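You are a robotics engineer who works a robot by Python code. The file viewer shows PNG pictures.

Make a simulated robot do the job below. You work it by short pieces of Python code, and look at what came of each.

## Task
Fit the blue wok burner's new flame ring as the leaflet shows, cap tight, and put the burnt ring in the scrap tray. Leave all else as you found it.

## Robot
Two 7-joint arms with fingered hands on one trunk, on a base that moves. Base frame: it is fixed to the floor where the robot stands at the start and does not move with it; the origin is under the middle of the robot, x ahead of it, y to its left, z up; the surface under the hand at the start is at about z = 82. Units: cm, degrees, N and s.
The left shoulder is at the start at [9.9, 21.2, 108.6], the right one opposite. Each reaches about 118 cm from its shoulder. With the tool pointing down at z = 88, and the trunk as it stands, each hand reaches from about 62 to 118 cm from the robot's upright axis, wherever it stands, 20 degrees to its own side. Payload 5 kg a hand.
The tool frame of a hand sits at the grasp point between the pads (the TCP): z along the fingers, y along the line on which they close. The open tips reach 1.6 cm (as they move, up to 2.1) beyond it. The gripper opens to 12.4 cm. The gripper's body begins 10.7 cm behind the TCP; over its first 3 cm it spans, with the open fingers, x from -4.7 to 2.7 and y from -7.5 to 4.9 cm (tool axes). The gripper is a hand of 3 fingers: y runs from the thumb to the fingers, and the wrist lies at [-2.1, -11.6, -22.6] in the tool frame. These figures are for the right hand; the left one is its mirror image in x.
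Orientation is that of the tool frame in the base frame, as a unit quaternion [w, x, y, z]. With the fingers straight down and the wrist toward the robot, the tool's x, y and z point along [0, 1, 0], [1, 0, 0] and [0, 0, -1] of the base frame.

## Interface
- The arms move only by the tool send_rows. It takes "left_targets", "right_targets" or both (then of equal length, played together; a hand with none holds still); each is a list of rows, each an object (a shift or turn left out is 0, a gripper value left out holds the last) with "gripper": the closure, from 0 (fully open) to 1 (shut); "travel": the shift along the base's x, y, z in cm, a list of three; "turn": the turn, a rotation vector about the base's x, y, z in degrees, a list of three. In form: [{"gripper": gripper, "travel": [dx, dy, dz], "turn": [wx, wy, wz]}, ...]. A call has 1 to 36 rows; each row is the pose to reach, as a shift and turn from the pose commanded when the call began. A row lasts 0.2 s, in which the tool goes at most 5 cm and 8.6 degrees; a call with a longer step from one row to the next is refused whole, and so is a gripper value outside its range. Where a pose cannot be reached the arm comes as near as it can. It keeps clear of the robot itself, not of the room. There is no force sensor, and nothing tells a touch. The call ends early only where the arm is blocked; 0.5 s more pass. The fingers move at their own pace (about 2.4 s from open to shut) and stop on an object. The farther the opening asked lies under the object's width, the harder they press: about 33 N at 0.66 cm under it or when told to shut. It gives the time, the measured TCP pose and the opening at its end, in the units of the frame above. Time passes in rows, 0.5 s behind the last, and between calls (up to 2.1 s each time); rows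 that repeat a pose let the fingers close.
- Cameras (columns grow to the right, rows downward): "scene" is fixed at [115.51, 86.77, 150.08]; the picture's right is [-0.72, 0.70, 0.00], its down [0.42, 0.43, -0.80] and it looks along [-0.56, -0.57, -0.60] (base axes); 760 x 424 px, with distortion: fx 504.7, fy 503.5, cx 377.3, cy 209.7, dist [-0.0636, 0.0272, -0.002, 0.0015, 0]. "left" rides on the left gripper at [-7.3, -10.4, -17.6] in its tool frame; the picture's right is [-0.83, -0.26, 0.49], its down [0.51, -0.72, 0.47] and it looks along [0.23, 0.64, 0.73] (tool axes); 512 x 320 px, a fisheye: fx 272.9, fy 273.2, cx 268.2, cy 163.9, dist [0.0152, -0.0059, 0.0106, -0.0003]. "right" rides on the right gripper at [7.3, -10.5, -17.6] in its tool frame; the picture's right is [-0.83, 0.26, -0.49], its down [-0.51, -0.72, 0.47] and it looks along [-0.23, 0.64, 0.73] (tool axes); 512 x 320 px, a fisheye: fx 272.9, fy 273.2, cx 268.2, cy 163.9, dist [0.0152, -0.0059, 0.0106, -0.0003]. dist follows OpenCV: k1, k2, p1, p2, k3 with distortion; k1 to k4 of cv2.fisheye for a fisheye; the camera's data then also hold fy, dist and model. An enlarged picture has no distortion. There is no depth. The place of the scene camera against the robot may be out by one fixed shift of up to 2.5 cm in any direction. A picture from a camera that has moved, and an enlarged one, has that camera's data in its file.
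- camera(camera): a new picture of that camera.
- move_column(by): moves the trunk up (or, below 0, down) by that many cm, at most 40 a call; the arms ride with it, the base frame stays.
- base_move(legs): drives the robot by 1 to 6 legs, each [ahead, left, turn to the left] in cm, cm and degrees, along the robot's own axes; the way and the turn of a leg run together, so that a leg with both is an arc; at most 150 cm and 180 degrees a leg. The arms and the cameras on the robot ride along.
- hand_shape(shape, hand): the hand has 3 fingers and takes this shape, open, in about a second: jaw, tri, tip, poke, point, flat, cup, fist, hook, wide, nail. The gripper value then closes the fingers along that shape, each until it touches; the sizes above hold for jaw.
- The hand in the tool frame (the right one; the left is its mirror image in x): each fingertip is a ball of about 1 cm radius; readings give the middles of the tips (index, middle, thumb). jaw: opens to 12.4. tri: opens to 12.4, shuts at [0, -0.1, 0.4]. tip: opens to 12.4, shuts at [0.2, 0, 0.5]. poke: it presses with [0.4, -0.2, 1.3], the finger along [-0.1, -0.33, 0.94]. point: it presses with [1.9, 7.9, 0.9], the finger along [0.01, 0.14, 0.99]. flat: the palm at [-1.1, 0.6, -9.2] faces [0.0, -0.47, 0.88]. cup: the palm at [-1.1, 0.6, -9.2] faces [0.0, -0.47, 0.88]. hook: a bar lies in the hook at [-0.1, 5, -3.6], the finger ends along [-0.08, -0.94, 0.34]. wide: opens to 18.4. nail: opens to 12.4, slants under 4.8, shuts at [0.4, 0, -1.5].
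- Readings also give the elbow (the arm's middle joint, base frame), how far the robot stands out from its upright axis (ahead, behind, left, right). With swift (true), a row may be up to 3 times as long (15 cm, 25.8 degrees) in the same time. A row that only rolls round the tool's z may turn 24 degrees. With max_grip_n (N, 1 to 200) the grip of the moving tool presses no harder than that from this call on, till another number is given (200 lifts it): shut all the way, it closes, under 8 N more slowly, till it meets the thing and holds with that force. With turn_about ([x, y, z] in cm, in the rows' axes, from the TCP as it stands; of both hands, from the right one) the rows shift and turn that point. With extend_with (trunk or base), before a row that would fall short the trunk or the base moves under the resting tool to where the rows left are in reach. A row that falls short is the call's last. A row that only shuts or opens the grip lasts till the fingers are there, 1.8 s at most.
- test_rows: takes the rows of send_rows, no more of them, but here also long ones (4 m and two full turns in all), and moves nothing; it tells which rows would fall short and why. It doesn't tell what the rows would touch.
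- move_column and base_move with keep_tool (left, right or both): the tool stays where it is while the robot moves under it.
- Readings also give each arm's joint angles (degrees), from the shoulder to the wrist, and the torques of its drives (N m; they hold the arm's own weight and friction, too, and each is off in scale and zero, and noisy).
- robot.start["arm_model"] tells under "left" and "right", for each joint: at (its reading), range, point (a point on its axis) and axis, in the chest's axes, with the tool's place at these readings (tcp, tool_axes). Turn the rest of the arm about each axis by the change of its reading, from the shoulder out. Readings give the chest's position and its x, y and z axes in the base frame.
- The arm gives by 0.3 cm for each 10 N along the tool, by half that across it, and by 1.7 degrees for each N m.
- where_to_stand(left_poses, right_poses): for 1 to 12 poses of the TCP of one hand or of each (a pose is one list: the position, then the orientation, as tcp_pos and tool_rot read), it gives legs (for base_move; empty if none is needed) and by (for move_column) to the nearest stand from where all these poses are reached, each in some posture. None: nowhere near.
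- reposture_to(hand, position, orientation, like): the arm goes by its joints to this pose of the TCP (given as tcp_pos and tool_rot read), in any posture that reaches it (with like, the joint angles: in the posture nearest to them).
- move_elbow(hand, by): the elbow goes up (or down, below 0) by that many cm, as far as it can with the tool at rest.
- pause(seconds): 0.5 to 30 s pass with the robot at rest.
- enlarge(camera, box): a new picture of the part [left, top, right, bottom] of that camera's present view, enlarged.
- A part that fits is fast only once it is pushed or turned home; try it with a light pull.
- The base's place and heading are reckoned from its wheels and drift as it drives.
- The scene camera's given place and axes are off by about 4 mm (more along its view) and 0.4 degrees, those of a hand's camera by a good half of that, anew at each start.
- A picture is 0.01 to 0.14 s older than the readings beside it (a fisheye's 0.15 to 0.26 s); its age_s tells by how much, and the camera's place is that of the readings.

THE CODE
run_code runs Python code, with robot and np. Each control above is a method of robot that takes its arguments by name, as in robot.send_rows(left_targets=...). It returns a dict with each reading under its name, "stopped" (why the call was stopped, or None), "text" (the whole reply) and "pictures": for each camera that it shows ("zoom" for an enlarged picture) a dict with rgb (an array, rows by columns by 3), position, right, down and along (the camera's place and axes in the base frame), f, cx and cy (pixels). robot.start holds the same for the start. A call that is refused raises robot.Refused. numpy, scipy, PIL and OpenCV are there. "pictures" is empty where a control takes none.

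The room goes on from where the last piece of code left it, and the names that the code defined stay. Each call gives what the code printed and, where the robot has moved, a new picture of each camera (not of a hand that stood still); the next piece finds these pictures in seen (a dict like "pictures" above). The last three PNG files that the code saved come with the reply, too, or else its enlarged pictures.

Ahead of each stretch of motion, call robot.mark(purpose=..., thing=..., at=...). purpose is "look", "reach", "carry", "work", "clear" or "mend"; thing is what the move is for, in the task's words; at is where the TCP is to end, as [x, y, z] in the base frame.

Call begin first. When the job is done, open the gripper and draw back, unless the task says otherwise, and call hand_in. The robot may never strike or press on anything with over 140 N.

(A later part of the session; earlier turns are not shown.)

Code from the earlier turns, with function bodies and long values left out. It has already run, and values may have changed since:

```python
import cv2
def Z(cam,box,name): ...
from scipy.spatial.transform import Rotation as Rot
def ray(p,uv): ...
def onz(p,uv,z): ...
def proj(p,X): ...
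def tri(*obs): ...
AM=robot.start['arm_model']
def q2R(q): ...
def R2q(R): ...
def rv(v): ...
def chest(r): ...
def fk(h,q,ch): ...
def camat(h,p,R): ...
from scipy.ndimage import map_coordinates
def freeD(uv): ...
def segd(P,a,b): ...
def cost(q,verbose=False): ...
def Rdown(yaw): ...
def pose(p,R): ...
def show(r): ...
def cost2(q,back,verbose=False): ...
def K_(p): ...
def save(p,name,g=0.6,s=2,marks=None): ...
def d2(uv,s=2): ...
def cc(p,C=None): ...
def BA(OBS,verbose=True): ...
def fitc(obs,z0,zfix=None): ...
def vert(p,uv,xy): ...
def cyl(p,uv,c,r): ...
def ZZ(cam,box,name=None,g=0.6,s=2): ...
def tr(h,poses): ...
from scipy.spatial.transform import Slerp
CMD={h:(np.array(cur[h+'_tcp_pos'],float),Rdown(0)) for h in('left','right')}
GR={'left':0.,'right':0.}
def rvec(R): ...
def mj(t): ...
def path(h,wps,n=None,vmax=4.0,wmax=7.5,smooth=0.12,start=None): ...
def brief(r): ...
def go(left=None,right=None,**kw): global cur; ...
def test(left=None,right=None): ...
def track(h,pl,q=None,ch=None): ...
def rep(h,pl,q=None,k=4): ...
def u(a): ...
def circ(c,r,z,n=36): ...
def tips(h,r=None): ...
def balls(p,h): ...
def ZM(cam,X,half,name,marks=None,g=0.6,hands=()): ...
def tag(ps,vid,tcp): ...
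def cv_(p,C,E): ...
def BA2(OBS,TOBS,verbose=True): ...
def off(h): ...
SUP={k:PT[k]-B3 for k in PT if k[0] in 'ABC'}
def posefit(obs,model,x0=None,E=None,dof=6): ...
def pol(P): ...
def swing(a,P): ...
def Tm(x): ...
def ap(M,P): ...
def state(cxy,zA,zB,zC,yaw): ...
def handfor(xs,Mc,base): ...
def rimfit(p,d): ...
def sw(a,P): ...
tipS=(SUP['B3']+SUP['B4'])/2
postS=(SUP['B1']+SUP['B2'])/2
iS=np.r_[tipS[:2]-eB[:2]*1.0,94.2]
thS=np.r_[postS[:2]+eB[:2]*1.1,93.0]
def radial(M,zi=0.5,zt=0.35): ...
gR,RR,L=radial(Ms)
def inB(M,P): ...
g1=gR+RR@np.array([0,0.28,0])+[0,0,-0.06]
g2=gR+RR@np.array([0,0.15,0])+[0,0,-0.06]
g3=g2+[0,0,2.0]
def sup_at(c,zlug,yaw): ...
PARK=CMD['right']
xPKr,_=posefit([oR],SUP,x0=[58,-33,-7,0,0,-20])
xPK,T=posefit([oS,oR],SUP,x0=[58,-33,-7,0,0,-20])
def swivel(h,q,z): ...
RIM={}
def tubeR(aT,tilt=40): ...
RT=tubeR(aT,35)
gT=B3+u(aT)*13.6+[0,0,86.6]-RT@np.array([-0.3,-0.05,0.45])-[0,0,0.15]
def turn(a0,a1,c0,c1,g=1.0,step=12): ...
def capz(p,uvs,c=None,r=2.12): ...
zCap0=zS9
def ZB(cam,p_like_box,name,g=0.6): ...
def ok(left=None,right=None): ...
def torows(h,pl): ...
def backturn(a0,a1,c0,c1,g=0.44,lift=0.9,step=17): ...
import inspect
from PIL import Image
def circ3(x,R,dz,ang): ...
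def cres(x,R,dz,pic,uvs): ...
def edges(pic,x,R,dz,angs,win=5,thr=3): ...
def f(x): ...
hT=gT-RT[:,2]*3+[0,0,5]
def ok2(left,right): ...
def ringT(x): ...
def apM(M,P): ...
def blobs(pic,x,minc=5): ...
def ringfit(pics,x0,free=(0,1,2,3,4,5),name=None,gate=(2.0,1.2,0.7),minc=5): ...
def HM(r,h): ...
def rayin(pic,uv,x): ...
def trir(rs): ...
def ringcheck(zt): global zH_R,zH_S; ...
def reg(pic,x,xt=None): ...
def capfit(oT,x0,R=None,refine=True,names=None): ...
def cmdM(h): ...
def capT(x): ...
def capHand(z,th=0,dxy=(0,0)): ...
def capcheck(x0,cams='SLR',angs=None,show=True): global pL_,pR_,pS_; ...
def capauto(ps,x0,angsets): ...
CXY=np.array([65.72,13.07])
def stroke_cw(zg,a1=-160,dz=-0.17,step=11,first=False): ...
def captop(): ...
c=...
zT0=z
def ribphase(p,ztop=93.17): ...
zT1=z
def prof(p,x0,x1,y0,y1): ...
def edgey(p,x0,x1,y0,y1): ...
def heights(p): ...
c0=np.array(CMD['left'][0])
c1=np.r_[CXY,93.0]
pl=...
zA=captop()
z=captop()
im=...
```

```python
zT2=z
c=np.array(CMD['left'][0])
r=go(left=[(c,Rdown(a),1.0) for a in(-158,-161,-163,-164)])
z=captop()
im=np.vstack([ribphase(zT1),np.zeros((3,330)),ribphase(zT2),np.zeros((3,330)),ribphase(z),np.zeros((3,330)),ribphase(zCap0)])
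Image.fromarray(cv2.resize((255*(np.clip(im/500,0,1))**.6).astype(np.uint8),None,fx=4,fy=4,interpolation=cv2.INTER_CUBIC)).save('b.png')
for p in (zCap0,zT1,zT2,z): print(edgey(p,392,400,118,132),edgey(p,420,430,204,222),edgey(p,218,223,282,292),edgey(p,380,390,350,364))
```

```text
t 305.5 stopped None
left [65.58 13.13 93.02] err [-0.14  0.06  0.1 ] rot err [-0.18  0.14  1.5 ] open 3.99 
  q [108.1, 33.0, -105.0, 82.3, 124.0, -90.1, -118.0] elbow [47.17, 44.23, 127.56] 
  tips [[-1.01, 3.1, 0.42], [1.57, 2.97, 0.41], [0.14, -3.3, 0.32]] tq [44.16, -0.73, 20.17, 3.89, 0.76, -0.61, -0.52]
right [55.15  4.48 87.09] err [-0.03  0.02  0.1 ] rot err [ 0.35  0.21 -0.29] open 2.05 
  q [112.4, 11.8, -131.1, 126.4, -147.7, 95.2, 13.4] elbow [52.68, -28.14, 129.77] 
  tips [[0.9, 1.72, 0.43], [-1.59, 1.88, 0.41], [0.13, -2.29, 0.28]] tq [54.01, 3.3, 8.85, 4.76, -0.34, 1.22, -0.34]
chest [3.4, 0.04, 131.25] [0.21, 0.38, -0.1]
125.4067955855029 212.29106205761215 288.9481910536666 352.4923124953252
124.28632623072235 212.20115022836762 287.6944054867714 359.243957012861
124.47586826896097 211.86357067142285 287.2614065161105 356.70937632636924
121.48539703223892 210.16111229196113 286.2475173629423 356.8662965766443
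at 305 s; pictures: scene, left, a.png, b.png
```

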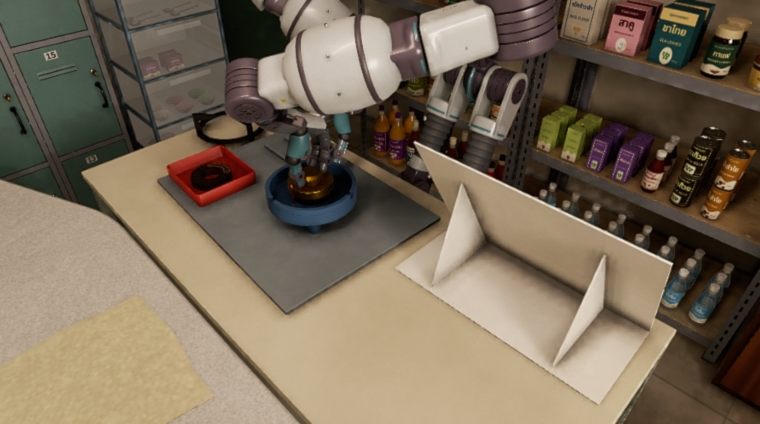

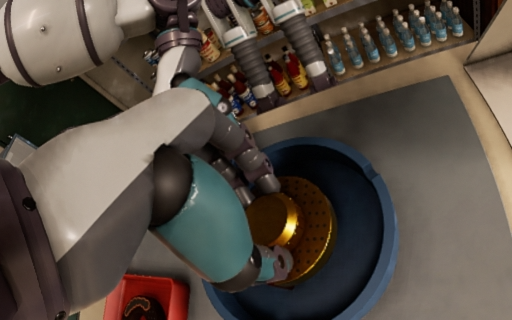

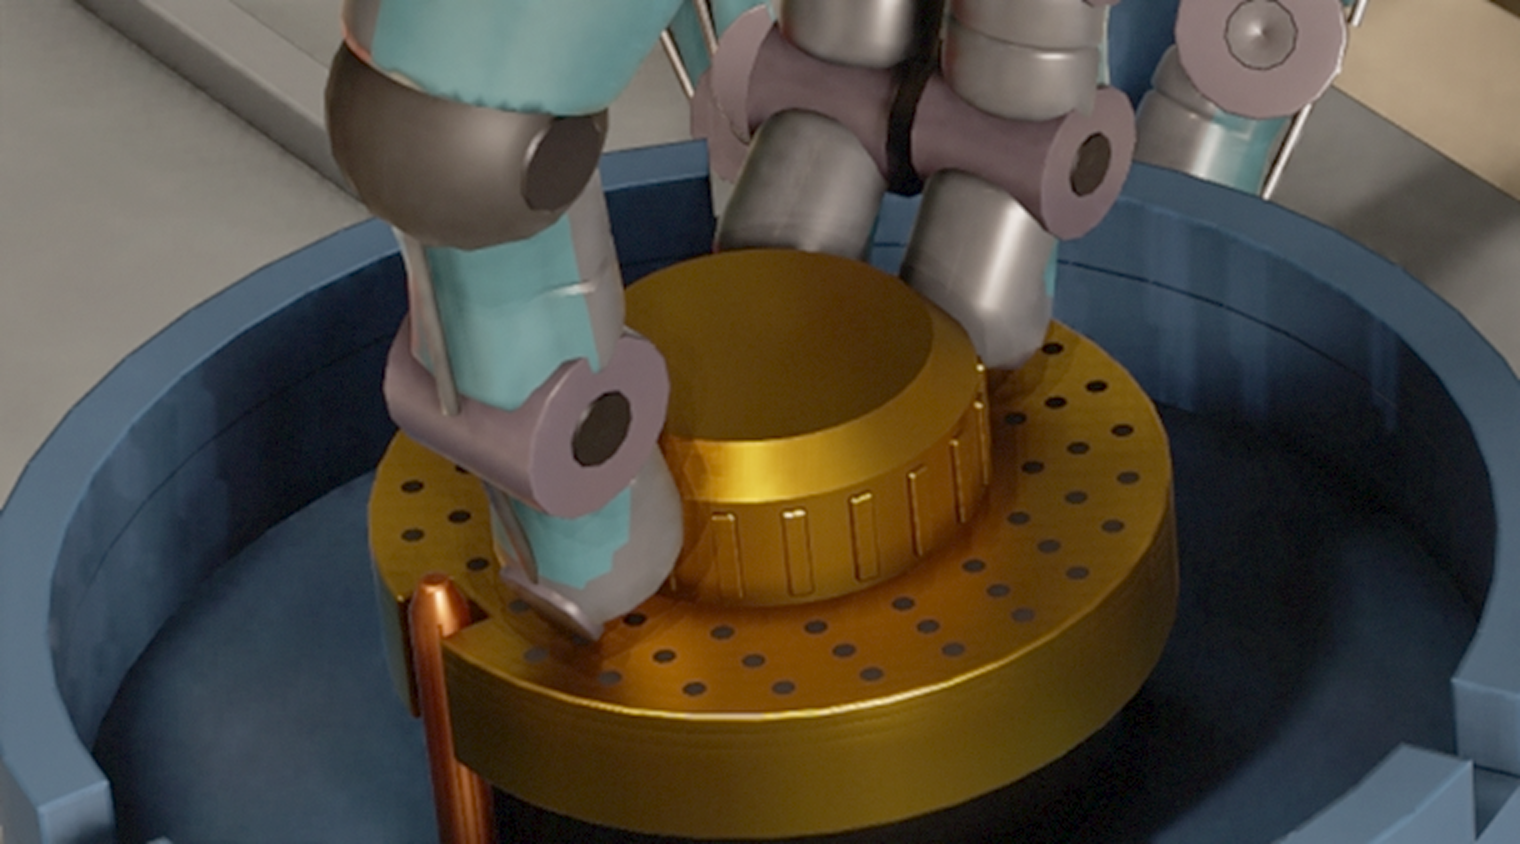

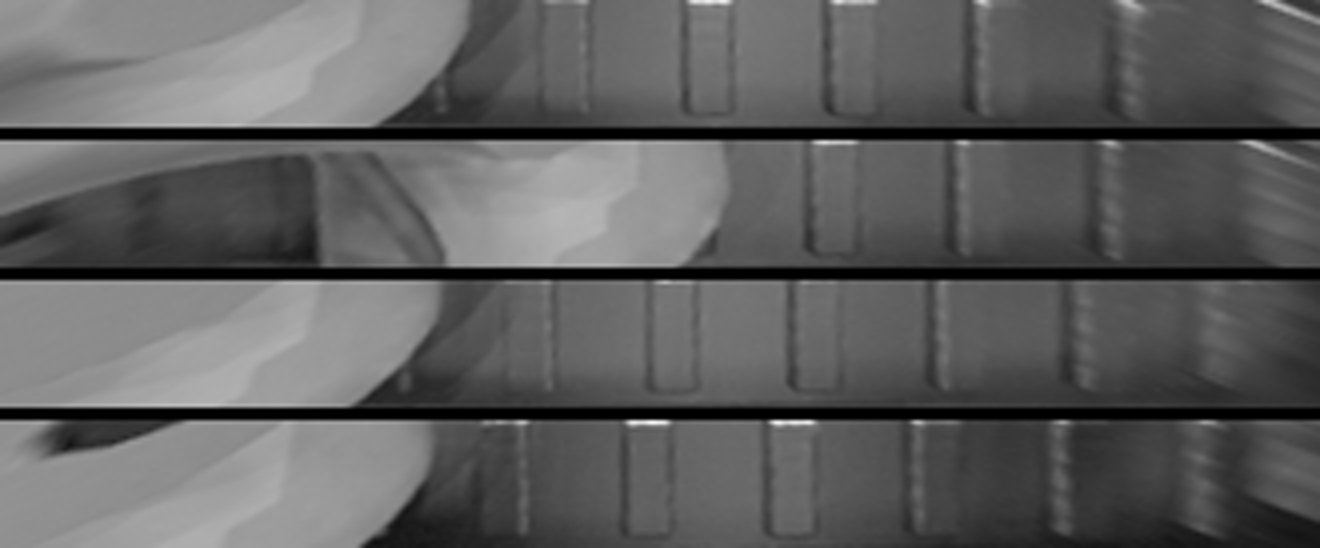

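```python
zT3=z
robot.mark(purpose='work',thing='brass cap',at=list(c+[0,0,0.5]))
r=go(left=[(c+[0,0,dz],Rdown(a),1.0) for dz,a in((0.15,-163),(0.35,-162),(0.5,-161.5))])
z=captop()
for p in (zT3,z): print(edgey(p,392,400,118,132),edgey(p,420,430,204,222),edgey(p,218,223,282,292))
print('xPK',xPK,'xPKr',xPKr);print('PARK',PARK)
gP,RP,LP_=radial(Tm(xPKr));print(gP,RP,LP_,rvec(RP@PARK[1].T))
print('earlier',gR,g1,g2,g3,RR,iS,thS,tipS,postS)
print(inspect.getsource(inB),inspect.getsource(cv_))
```

```text
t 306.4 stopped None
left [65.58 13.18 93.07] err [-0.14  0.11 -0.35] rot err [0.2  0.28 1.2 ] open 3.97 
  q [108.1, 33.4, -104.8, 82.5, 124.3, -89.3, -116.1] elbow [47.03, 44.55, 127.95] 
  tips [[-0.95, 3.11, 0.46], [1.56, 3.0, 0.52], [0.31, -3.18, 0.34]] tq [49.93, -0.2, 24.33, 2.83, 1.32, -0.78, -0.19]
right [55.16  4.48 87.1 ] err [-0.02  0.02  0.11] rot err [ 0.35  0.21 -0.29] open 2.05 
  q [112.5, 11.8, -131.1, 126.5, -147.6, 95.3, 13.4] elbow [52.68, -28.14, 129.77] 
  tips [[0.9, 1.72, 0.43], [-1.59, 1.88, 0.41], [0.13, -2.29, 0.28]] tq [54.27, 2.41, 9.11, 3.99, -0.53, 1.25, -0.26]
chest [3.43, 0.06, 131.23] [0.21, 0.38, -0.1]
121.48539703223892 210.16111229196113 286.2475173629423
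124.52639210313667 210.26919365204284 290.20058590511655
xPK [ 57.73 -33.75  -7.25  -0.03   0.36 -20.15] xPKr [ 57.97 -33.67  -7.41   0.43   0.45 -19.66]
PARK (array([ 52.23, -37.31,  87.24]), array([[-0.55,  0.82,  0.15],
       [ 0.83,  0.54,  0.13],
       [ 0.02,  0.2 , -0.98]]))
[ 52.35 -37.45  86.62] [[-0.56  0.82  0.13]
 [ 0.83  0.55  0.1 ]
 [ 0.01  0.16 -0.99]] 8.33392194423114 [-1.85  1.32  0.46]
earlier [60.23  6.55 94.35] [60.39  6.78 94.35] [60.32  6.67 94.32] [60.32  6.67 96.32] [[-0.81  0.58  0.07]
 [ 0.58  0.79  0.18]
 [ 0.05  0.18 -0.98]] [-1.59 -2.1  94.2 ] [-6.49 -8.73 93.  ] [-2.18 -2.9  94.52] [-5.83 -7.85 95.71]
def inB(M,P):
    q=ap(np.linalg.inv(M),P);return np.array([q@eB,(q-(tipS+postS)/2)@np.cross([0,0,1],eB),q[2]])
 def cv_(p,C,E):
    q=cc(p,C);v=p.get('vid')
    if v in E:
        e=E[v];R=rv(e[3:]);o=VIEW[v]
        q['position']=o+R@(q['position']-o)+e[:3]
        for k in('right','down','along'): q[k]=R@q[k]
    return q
at 306 s; pictures: scene, a.png
```

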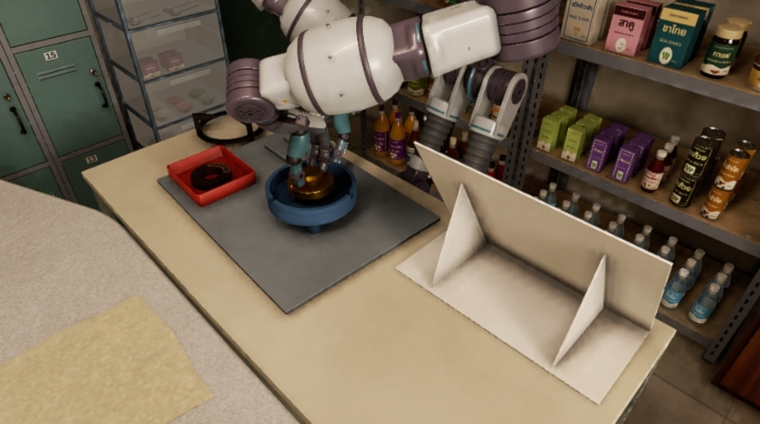

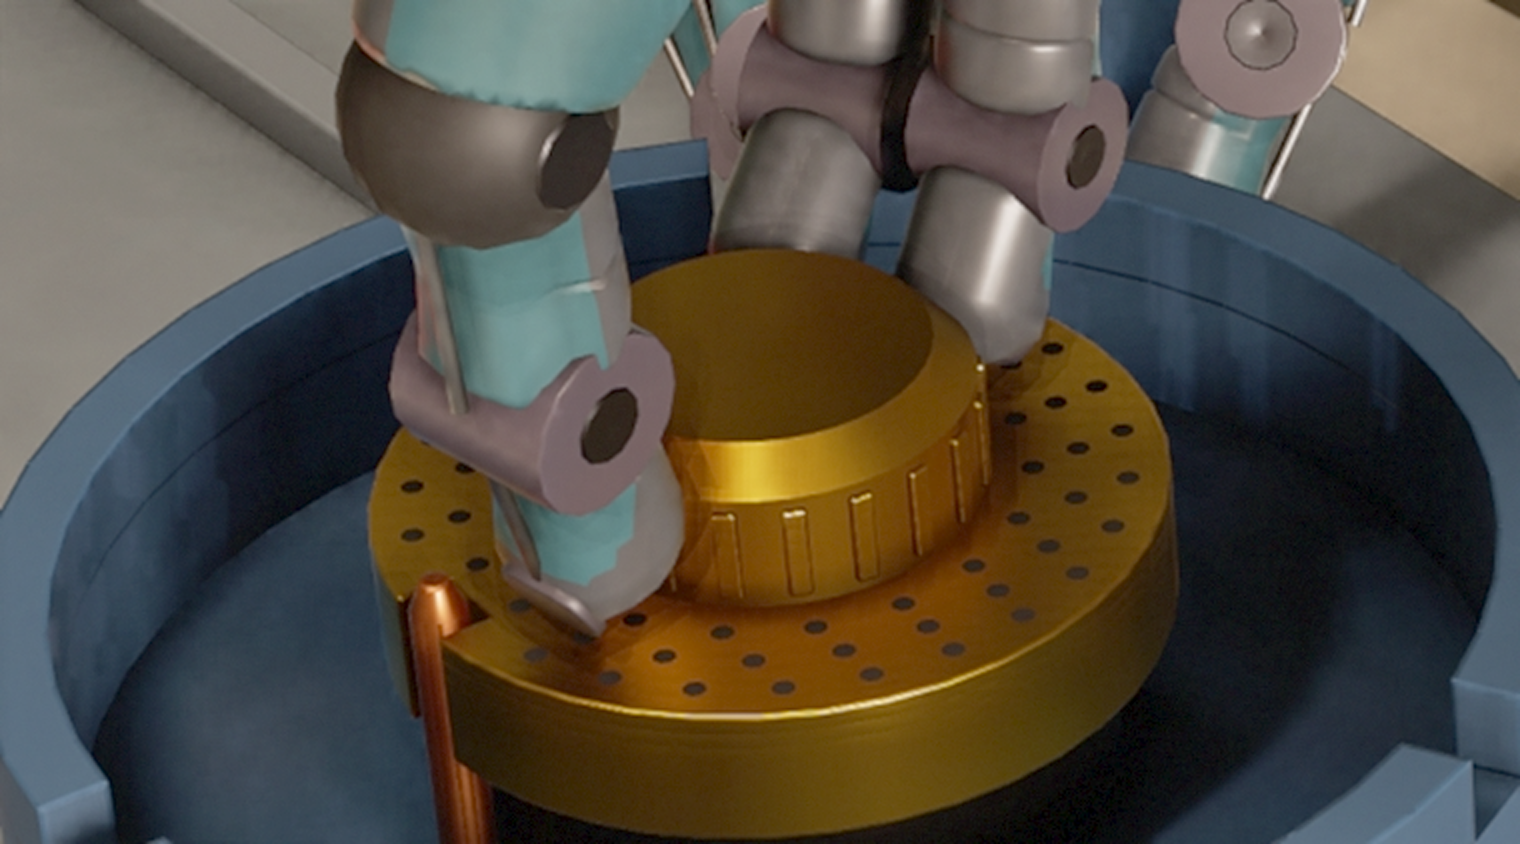

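```python
cL=np.array(CMD['left'][0]);RL=CMD['left'][1]
pLend=np.array([58,36,118.]);RLend=Rdown(-50)
GRs=dict(GR);GR['left']=0.42;GR['right']=0.58
plL=[(cL-[0,0,0.25],RL,0.42)]*3+path('left',[(cL+[0,0,5],Rdown(-158),0.42),([64.5,18,109],Rdown(-125),0.4),([61,28,117],Rdown(-80),0.35),(pLend,RLend,0.3)],vmax=3.5,wmax=7.5)
hP=gP+RP[:,1]*0.28+[0,0,4.5]
SL=Slerp([0,1],Rot.from_matrix([RT,RP]))
plR=[(gT,RT,0.58)]*3+path('right',[(hT,RT,0.5),([53,-6,98],SL(0.3).as_matrix(),0.45),([52.5,-30,96.5],SL(0.9).as_matrix(),0.37),(hP,RP,0.37)],vmax=3.6,wmax=7.0)
GR.update(GRs)
print(len(plL),len(plR))
rep('left',plL,k=4);q=rep('right',plR,k=4)
rep('right',[(gP,RP)],q=q)
ok2(plL,plR)
ok(right=plR+[(gP+RP[:,1]*0.28+[0,0,2],RP,0.37),(gP,RP,0.37)])
```

```text
22 22
0 [ 108.   33. -105.   83.  124.  -90. -117.] el [ 47.  45. 128.] wr [ 77.  15. 116.] e0.0 leaf 15.3
4 [ 110.   35. -104.   84.  126.  -90. -114.] el [ 47.  46. 130.] wr [ 77.  15. 119.] e0.0 leaf 17.2
8 [ 117.   45. -102.   92.  132.  -83.  -92.] el [ 41.  53. 134.] wr [ 74.  24. 129.] e0.0 leaf 22.5
12 [ 124.   59. -102.  102.  131.  -72.  -68.] el [ 33.  60. 136.] wr [ 68.  33. 135.] e0.0 leaf 26.9
16 [ 132.   72. -104.  110.  122.  -65.  -42.] el [ 23.  66. 136.] wr [ 60.  41. 140.] e0.0 leaf 31.0
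20 [ 136.   82. -104.  117.  109.  -62.  -18.] el [ 15.  68. 134.] wr [ 53.  46. 141.] e0.0 leaf 33.0
21 [ 136.   83. -104.  117.  108.  -63.  -17.] el [ 14.  68. 134.] wr [ 52.  46. 141.] e0.0 leaf 33.1
0 [ 112.   12. -131.  126. -148.   95.   13.] el [ 53. -28. 130.] wr [ 36.   4. 104.] e0.0 leaf 38.4
4 [ 115.   13. -130.  130. -146.   97.   13.] el [ 53. -29. 132.] wr [ 36.   4. 107.] e0.0 leaf 39.9
8 [ 129.   23. -138.  142. -154.   87.   -2.] el [ 49. -37. 143.] wr [ 35.  -6. 114.] e0.5 leaf 50.8
12 [  81.   68.  -85.  142. -162.   65.  -80.] el [ 24. -64. 120.] wr [ 39. -23. 115.] e6.8 leaf 64.3
16 [  85.   87.  -87.  138. -144.   35. -122.] el [ 11. -69. 128.] wr [ 39. -37. 116.] e0.0 leaf 77.8
20 [  82.   92.  -89.  126. -113.   21. -170.] el [  7. -69. 130.] wr [ 41. -47. 112.] e0.1 leaf 83.4
21 [  75.   92.  -82.  126. -114.   21. -170.] el [  7. -69. 130.] wr [ 41. -47. 112.] e0.9 leaf 83.4
0 [  72.   90.  -85.  123. -119.   17. -168.] el [  9. -69. 128.] wr [ 41. -48. 107.] e0.0 leaf 83.4
right hand would fall short: row 10, 11, 12, 13, 14, 15, 16, 17, 18, 19, 20, 21, 22 (row 10: joint 4 at its end (1 is at the shoulder); short by 0.7 cm and 2.0 degrees; another posture of the arm reaches the last pose; with extend_with the robot looks for a place from which the rows are in reach)
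left fingertips at the last pose, as now bent (base frame): [[59.2, 32.9, 117.5], [61.1, 34.6, 117.4], [56.2, 38.5, 117.7]]
right fingertips at the last pose, as now bent (base frame): [[53.5, -35.6, 91.2], [55.0, -37.6, 91.2], [50.6, -38.5, 90.6]]
right 24 right hand would fall short: row 10, 11, 12, 13, 14, 15, 16, 17, 18, 19, 20, 21, 22, 23, 24 (row 10: joint 4 at its end (1 is at the shoulder); short by 0.7 cm and 2.0 degrees; another posture of the arm reaches the last pose; with extend_with the robot looks for a place from which the rows are in reach)
at 306 s; pictures: scene
```

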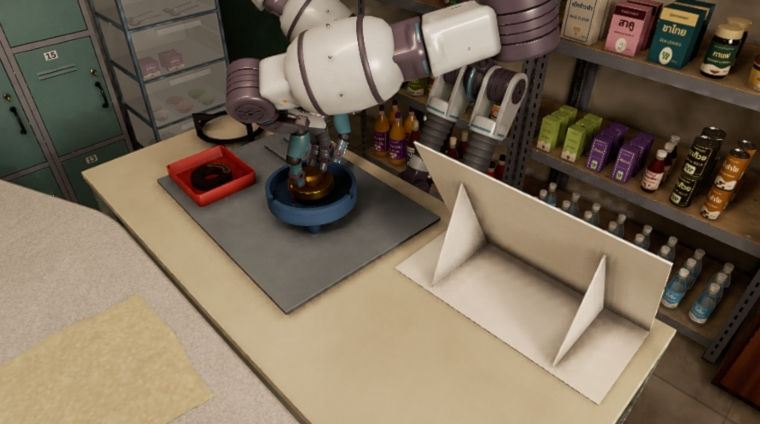

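```python
pLend=np.array([66,38,118.]);RLend=Rdown(-70)
GRs=dict(GR);GR['left']=0.42;GR['right']=0.58
plL=[(cL-[0,0,0.25],RL,0.42)]*3+path('left',[(cL+[0,0,5],Rdown(-158),0.42),([65.8,18,109],Rdown(-130),0.4),([66,28,117],Rdown(-95),0.35),(pLend,RLend,0.3)],vmax=3.5,wmax=7.5)
plR=[(gT,RT,0.58)]*3+path('right',[(hT+[0.5,0,0],tubeR(-141,30),0.5),([58,-6,97.5],tubeR(-120,12),0.45),([58.5,-20,97],Rdown(2),0.4),([54.5,-33,95.5],Slerp([0,1],Rot.from_matrix([Rdown(22),RP]))(0.6).as_matrix(),0.37),(hP,RP,0.37)],vmax=3.6,wmax=7.0)
GR.update(GRs)
print(len(plL),len(plR))
rep('left',plL,k=5);q=rep('right',plR,k=3)
rep('right',[(gP,RP)],q=q)
ok2(plL,plR)
ok(right=plR+[(gP+RP[:,1]*0.28+[0,0,2],RP,0.37),(gP,RP,0.37)])
```

```text
20 23
0 [ 108.   33. -105.   83.  124.  -90. -117.] el [ 47.  45. 128.] wr [ 77.  15. 116.] e0.0 leaf 15.3
5 [ 112.   37. -103.   86.  128.  -90. -110.] el [ 46.  47. 131.] wr [ 77.  17. 122.] e0.0 leaf 18.6
10 [ 121.   50. -101.   92.  133.  -81.  -84.] el [ 38.  56. 136.] wr [ 74.  29. 134.] e0.0 leaf 25.7
15 [ 129.   65. -103.   97.  129.  -73.  -60.] el [ 28.  63. 137.] wr [ 68.  43. 140.] e0.0 leaf 30.7
19 [ 131.   71. -104.   98.  124.  -69.  -48.] el [ 23.  65. 136.] wr [ 64.  50. 141.] e0.0 leaf 31.5
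0 [ 112.   12. -131.  126. -148.   95.   13.] el [ 53. -28. 130.] wr [ 36.   4. 104.] e0.0 leaf 38.4
3 [ 113.   12. -131.  127. -147.   95.   13.] el [ 53. -28. 131.] wr [ 37.   4. 105.] e0.0 leaf 38.7
6 [ 123.   17. -127.  133. -137.   91.    1.] el [ 51. -33. 138.] wr [ 38.   2. 114.] e0.0 leaf 42.1
9 [ 133.   27. -133.  133. -134.   76.  -26.] el [ 47. -40. 145.] wr [ 44.  -5. 118.] e0.0 leaf 47.5
12 [ 142.   36. -144.  134. -140.   61.  -49.] el [ 41. -48. 149.] wr [ 46. -15. 119.] e0.0 leaf 55.5
15 [ 142.   56. -145.  134. -144.   51.  -85.] el [ 31. -59. 143.] wr [ 46. -25. 119.] e0.0 leaf 65.3
18 [ 143.   81. -145.  131. -132.   34. -134.] el [ 15. -68. 133.] wr [ 44. -39. 117.] e0.1 leaf 78.6
21 [ 130.   92. -135.  126. -114.   24. -170.] el [  7. -69. 128.] wr [ 41. -47. 112.] e0.9 leaf 83.4
22 [ 115.   92. -122.  126. -115.   22. -170.] el [  7. -69. 129.] wr [ 41. -47. 111.] e1.5 leaf 83.4
0 [ 112.   89. -125.  123. -119.   16. -168.] el [  9. -69. 129.] wr [ 41. -48. 107.] e0.0 leaf 83.4
every row is in reach
left fingertips at the last pose, as now bent (base frame): [[66.1, 34.6, 117.5], [68.5, 35.6, 117.4], [65.2, 41.0, 117.7]]
right fingertips at the last pose, as now bent (base frame): [[53.5, -35.6, 91.2], [55.0, -37.6, 91.2], [50.6, -38.5, 90.6]]
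right 25 every row is in reach
at 306 s; pictures: scene
```

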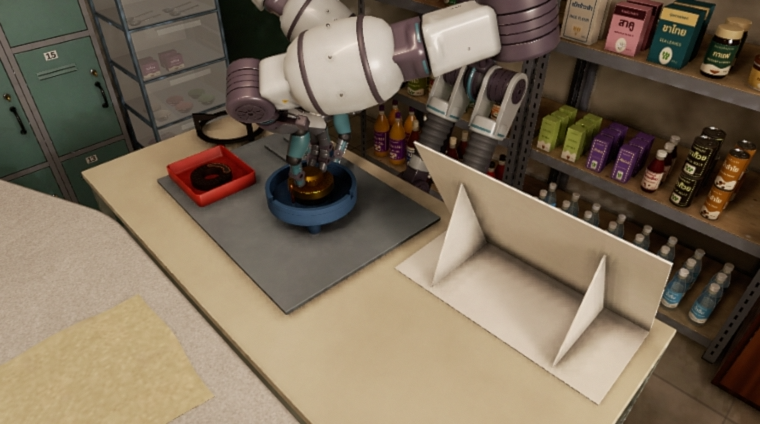

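```python
robot.mark(purpose='clear',thing='brass cap',at=list(pLend))
r=go(left=plL[:3],right=plR[:3])
robot.mark(purpose='reach',thing='pan support',at=list(gP))
r=go(left=plL[3:],right=plR[3:])
if not r.get('stopped'):
    cur=robot.hand_shape(shape='tip',hand='right');GR['right']=0;brief(cur)
    Mp=Tm(xPKr);mk=[(np.array([ap(Mp,v) for v in SUP.values()]),(0,255,0))]
    zP_R=ZM('right',ap(Mp,np.array([0,0,95.])),105,'a.png',marks=mk,g=0.45)
    zP_S=ZM('scene',ap(Mp,np.array([0,0,94.])),28,'b.png',marks=[(np.array([ap(Tm(xPK),v) for v in SUP.values()]),(0,255,0))],g=0.45,hands=('right',))
    zB_S=ZM('scene',[65.7,13,90],36,'c.png')
```

```text
t 307.5 stopped None
left [65.81 13.04 93.1 ] err [ 0.09 -0.03 -0.07] rot err [0.16 0.03 0.05] open 5.57 
  q [108.1, 33.1, -104.7, 82.3, 124.0, -89.9, -117.0] elbow [47.09, 44.22, 127.69] 
  tips [[-0.97, 3.91, 0.46], [1.56, 3.77, 0.58], [0.31, -4.02, 0.32]] tq [43.89, 2.21, 20.17, 2.86, 0.85, -0.65, 0.28]
right [55.17  4.35 87.18] err [-0.01 -0.11  0.19] rot err [ 0.04  0.22 -0.14] open 3.71 
  q [112.5, 11.8, -131.3, 126.4, -147.7, 95.1, 13.2] elbow [52.85, -28.18, 129.79] 
  tips [[0.89, 2.49, 0.41], [-1.63, 2.7, 0.4], [0.13, -3.02, 0.3]] tq [53.16, 0.34, 9.96, 6.3, -0.65, 0.83, -0.17]
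chest [3.37, 0.09, 131.22] [0.21, 0.38, -0.1]
t 316.9 stopped None
left [ 66.07  37.82 118.1 ] err [ 0.07 -0.18  0.1 ] rot err [-0.07 -0.25 -0.08] open 8.59 
  q [131.9, 71.3, -105.1, 97.5, 124.4, -68.4, -48.8] elbow [22.71, 65.27, 136.74] 
  tips [[-0.93, 5.19, 0.53], [1.64, 5.23, 0.46], [-0.03, -5.43, 0.41]] tq [28.89, -8.26, 21.53, 1.21, 0.74, 0.97, 0.26]
right [ 52.61 -37.29  91.36] err [0.03 0.01 0.19] rot err [ 0.09  0.14 -0.23] open 7.76 
  q [-0.4, 99.9, -13.0, 125.2, -122.7, 11.5, -155.8] elbow [11.07, -68.44, 136.38] 
  tips [[0.9, 4.94, 0.43], [-1.54, 4.84, 0.43], [-0.01, -5.06, 0.42]] tq [25.1, 41.26, 11.75, 3.88, 0.15, -1.14, 0.04]
chest [3.37, 0.06, 131.44] [0.21, 0.38, -0.1]
t 317.8 stopped None
left [ 66.03  37.83 118.13] err [ 0.03 -0.17  0.13] rot err [-0.07 -0.25 -0.08] open 8.59 
  q [131.9, 71.3, -105.1, 97.5, 124.4, -68.4, -48.9] elbow [22.71, 65.27, 136.74] 
  tips [[-0.93, 5.19, 0.53], [1.64, 5.23, 0.46], [-0.03, -5.43, 0.41]] tq [28.09, -9.45, 21.08, 0.23, 0.73, 0.84, 0.15]
right [ 52.57 -37.28  91.39] err [-0.01  0.02  0.22] rot err [ 0.09  0.14 -0.23] open 12.04 
  q [-0.4, 99.9, -13.0, 125.2, -122.6, 11.6, -155.8] elbow [11.07, -68.44, 136.38] 
  tips [[0.11, 6.78, 0.38], [-1.32, -0.34, -5.36], [0.08, -7.2, 0.18]] tq [23.99, 39.74, 11.9, 3.95, 0.2, -1.13, 0.08]
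chest [3.32, 0.06, 131.45] [0.21, 0.38, -0.1]
at 318 s; pictures: scene, right, left, a.png, b.png, c.png
```

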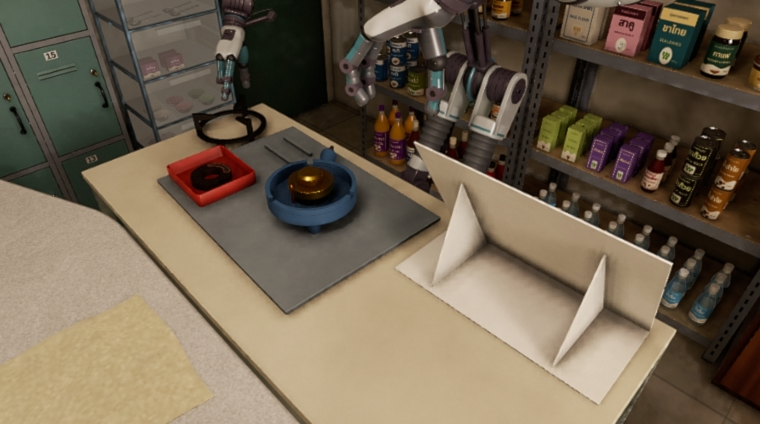

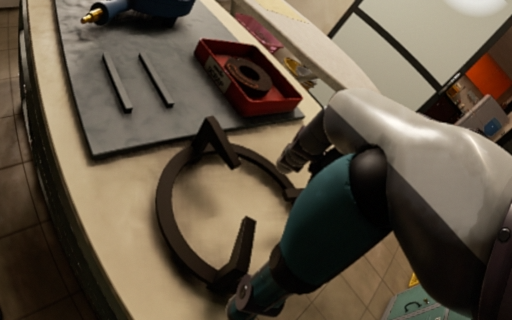

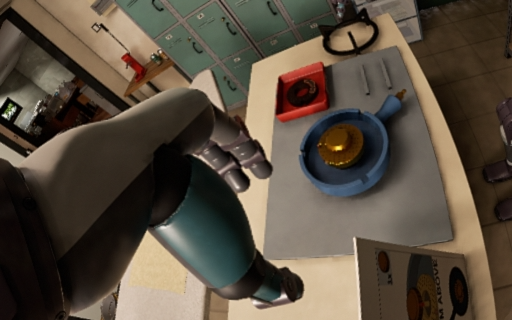

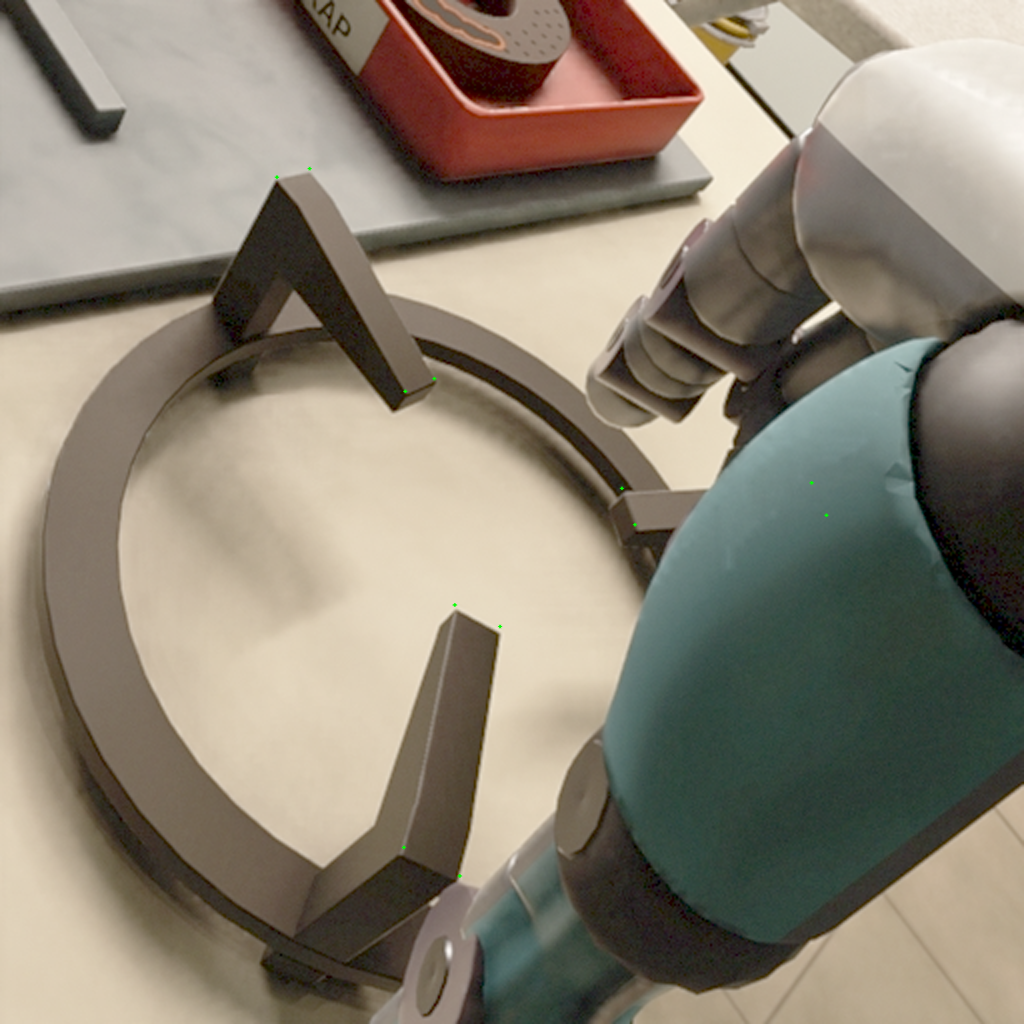

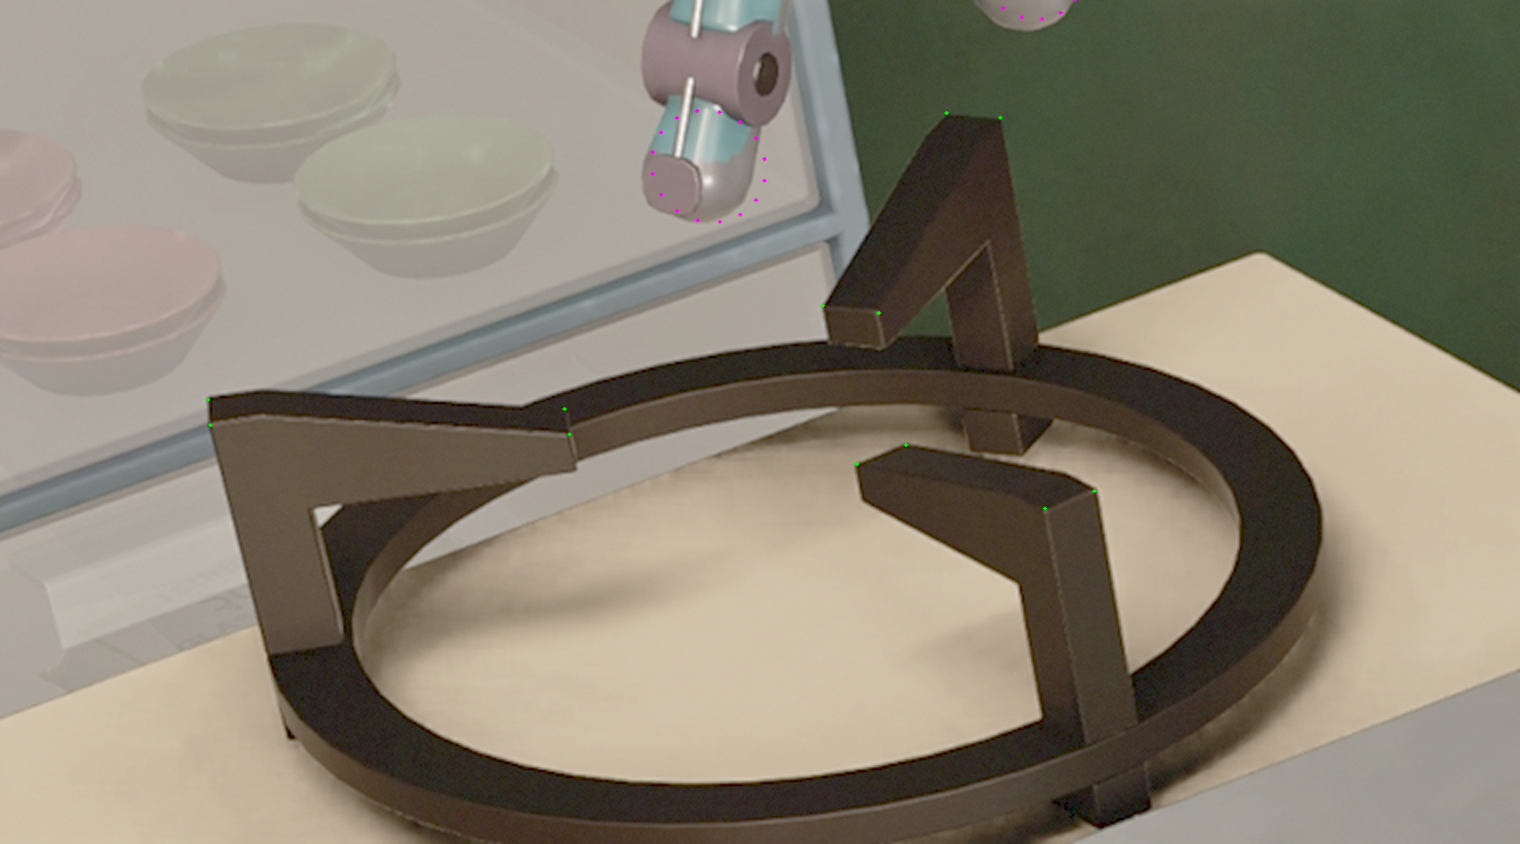

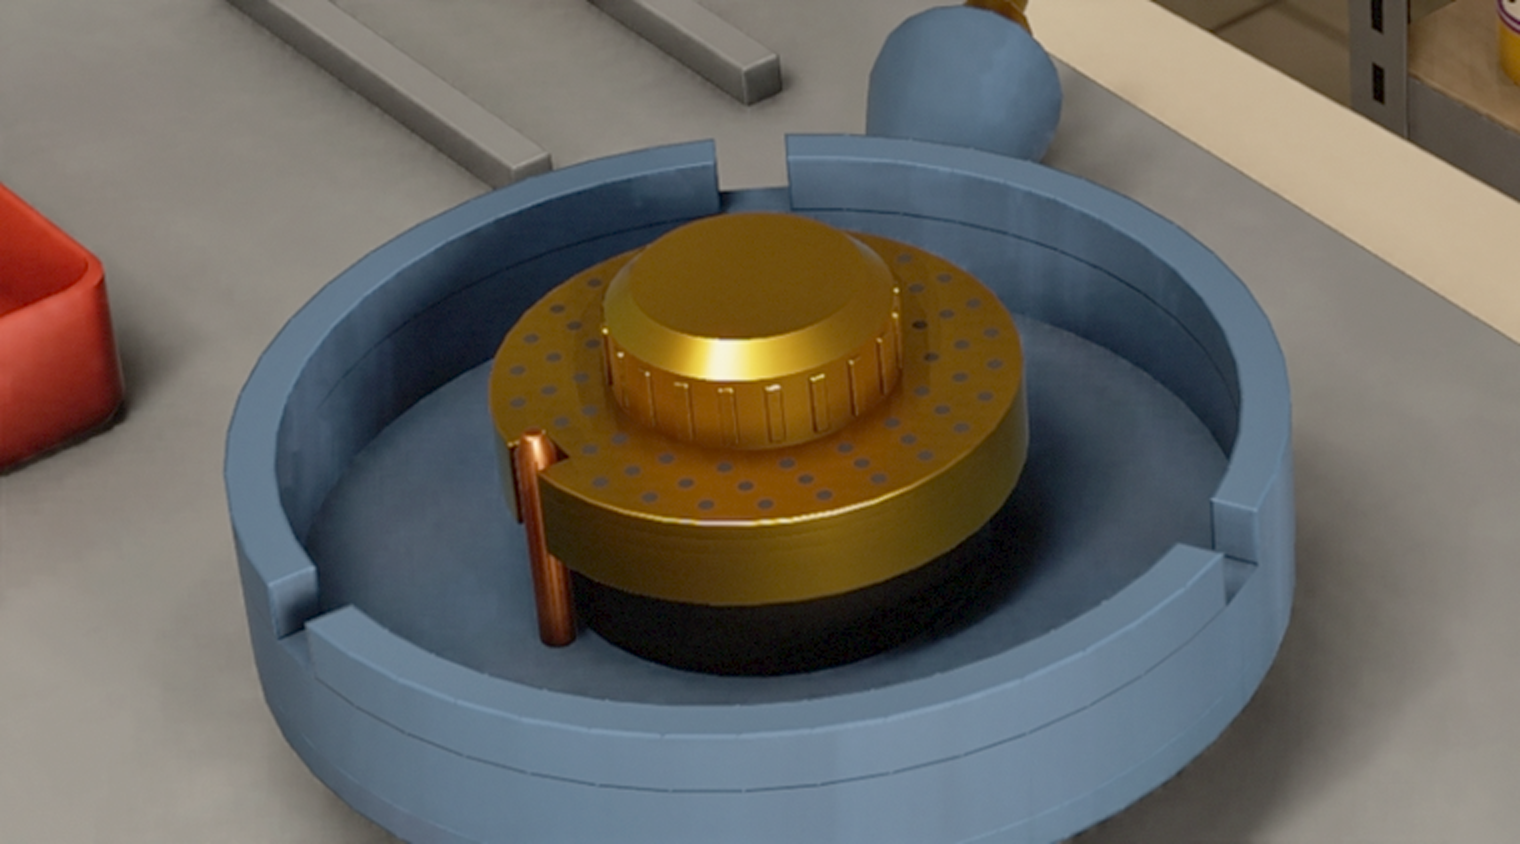

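```python
def label(pic,M,model,uvs):
    names=list(model);U=(proj(cc(pic),np.array([ap(M,model[k]) for k in names]))+.5)*2-.5
    out={}
    for uv in uvs:
        d=np.linalg.norm(U-np.array(uv),axis=1);out[names[d.argmin()]]=uv
    return out
zPb=ZM('right',ap(Mp,np.array([-3.5,-4.5,95.])),55,'a.png',g=0.45,hands=('right',))
zPc=ZM('right',ap(Mp,np.array([0,3.5,95.])),55,'b.png',g=0.45)
oR=label(zP_R,Mp,SUP,[(277,180),(310,172),(436,381),(405,393),(499,633),(456,610),(459,880),(404,853),(622,492),(634,529)])
print(oR)
xPr,_=posefit([(zP_R,oR)],SUP,xPKr)
```

```text
{'C2': (277, 180), 'C1': (310, 172), 'C3': (436, 381), 'C4': (405, 393), 'B3': (499, 633), 'B4': (456, 610), 'B1': (459, 880), 'B2': (404, 853), 'A3': (622, 492), 'A4': (634, 529)}
fit [ 57.93 -33.75  -7.45   0.56   0.59 -19.73] max res 0.044
at 318 s; pictures: a.png, b.png
```

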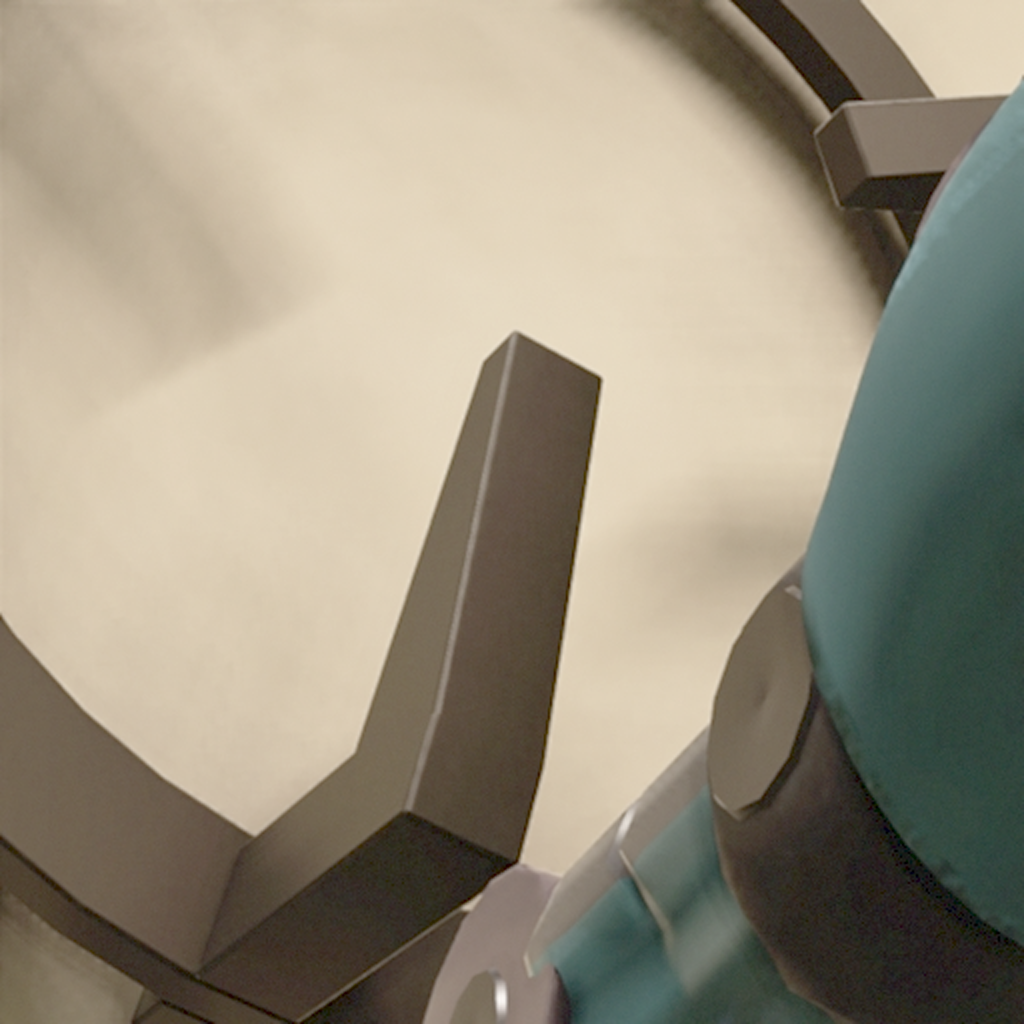

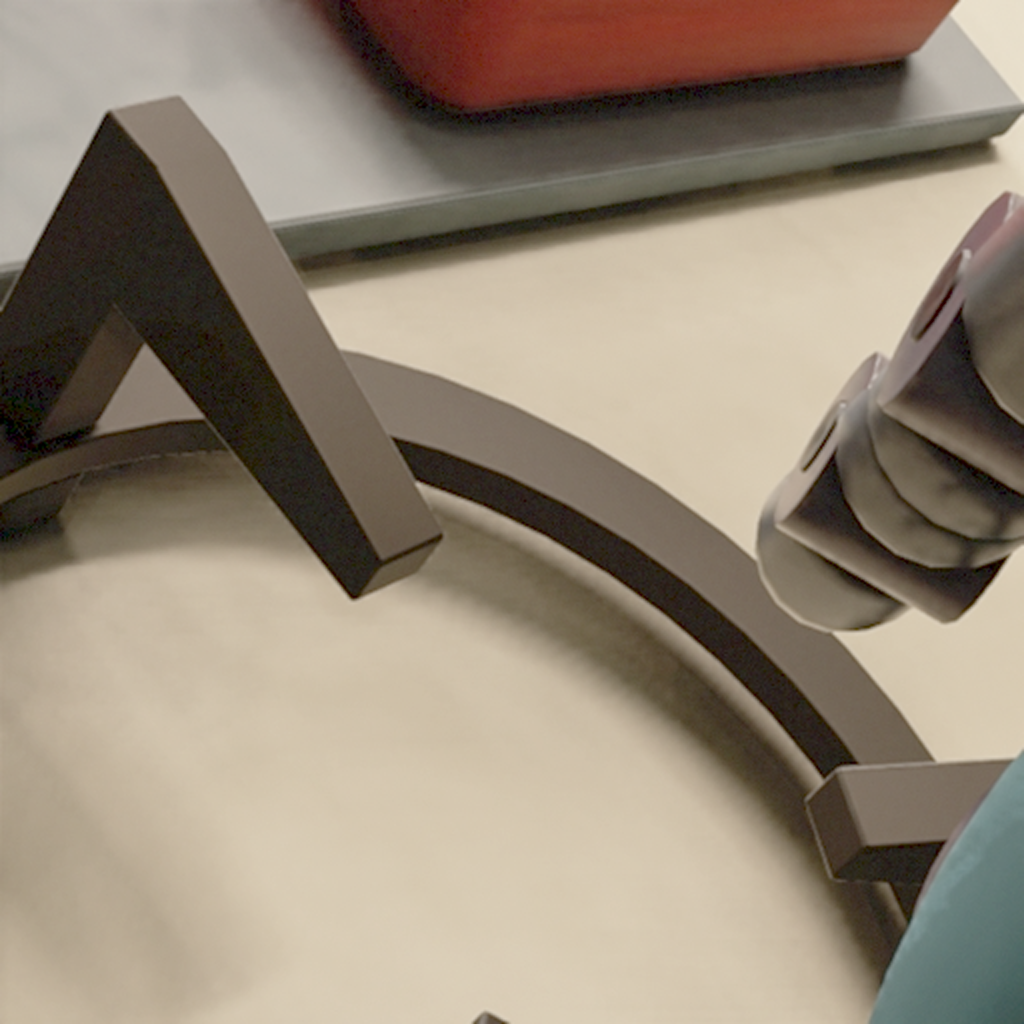

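```python
xB0=np.array([65.73,13.07,0,0,0,0.])
oS=label(zB_S,Tm(xB0),RIM,[(272,581),(315,566),(305,622),(352,604),(714,140),(717,162),(785,134),(788,157),(1212,499),(1257,509),(1177,544),(1222,554),(532,432)])
print(oS)
xB,_=posefit([(zB_S,oS)],RIM,xB0,dof=3);xB=np.array([xB[0],xB[1],0,0,0,xB[2]])
zB_L=ZM('left',[65.7,13,90],56,'b.png',marks=[(np.array([ap(Tm(xB),v) for v in RIM.values()]),(255,0,0))])
gP,RP,_=radial(Tm(np.r_[xPr[:3],xPr[3:5]*0.6,xPr[5]]));print(gP)
gS_,RS_,_=radial(Tm(xB));print(gS_)
SL=Slerp([0,1],Rot.from_matrix([RP,RS_]))
pl=path('right',[(gP,RP),(gP+[0,0,4],RP),(gP+[2,3,11],RP),(gP*.5+gS_*.5+[1.5,0,11],SL(.5).as_matrix()),(gS_+[0,0,6.5],RS_),(gS_,RS_)],vmax=3)
rep('right',pl,k=2);ok(right=pl)
print(np.array(AM['right']['range']))
```

```text
{'A-o': (272, 581), 'A-i': (315, 566), 'A+o': (305, 622), 'A+i': (352, 604), 'B+o': (714, 140), 'B+i': (717, 162), 'B-o': (785, 134), 'B-i': (788, 157), 'C+i': (1212, 499), 'C+o': (1257, 509), 'C-i': (1177, 544), 'C-o': (1222, 554), 'pin': (532, 432)}
fit [65.58 12.9  -0.76] max res 0.092
[ 52.3  -37.52  86.58]
[61.46  7.53 94.03]
0 [  -2.   98.  -12.  125. -123.   12. -157.] el [ 11. -69. 135.] wr [ 41. -48. 111.] e0.0 leaf 83.5
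2 [  -6.   96.   -8.  124. -124.   13. -159.] el [ 10. -69. 133.] wr [ 41. -48. 109.] e0.0 leaf 83.5
4 [   0.  100.  -12.  126. -122.   13. -155.] el [ 11. -68. 137.] wr [ 42. -47. 113.] e0.0 leaf 83.5
6 [  -3.  103.   -4.  129. -120.   16. -153.] el [ 13. -68. 139.] wr [ 43. -44. 117.] e0.0 leaf 83.5
8 [ -17.  106.   13.  130. -125.   19. -143.] el [ 17. -67. 140.] wr [ 45. -40. 119.] e0.0 leaf 79.6
10 [ -28.  112.   26.  131. -131.   21. -134.] el [ 22. -65. 141.] wr [ 46. -35. 120.] e0.0 leaf 74.6
12 [ -35.  118.   34.  131. -135.   22. -127.] el [ 27. -62. 142.] wr [ 48. -30. 121.] e0.0 leaf 69.7
14 [ -40.  124.   41.  130. -137.   24. -121.] el [ 32. -59. 143.] wr [ 49. -25. 122.] e0.0 leaf 64.6
16 [ -45.  131.   47.  129. -139.   26. -117.] el [ 36. -56. 142.] wr [ 51. -19. 121.] e0.0 leaf 59.3
18 [ -48.  137.   51.  126. -140.   28. -114.] el [ 41. -51. 142.] wr [ 52. -14. 121.] e0.0 leaf 54.0
20 [ -51.  144.   54.  123. -139.   29. -112.] el [ 44. -47. 142.] wr [ 53.  -9. 121.] e0.0 leaf 48.8
22 [ -60.  145.   63.  120. -137.   33. -119.] el [ 46. -46. 136.] wr [ 54.  -6. 118.] e0.0 leaf 45.2
24 [ -64.  145.   62.  118. -142.   32. -118.] el [ 46. -46. 133.] wr [ 54.  -6. 115.] e1.4 leaf 44.9
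25 [ -64.  145.   62.  118. -143.   32. -117.] el [ 46. -46. 133.] wr [ 54.  -6. 115.] e2.0 leaf 45.0
right 26 every row is in reach
[[ -66.  170.]
 [ -23.  147.]
 [-147.  147.]
 [   2.  144.]
 [-164.  164.]
 [-115.  115.]
 [-172.  172.]]
at 318 s; pictures: scene, b.png
```

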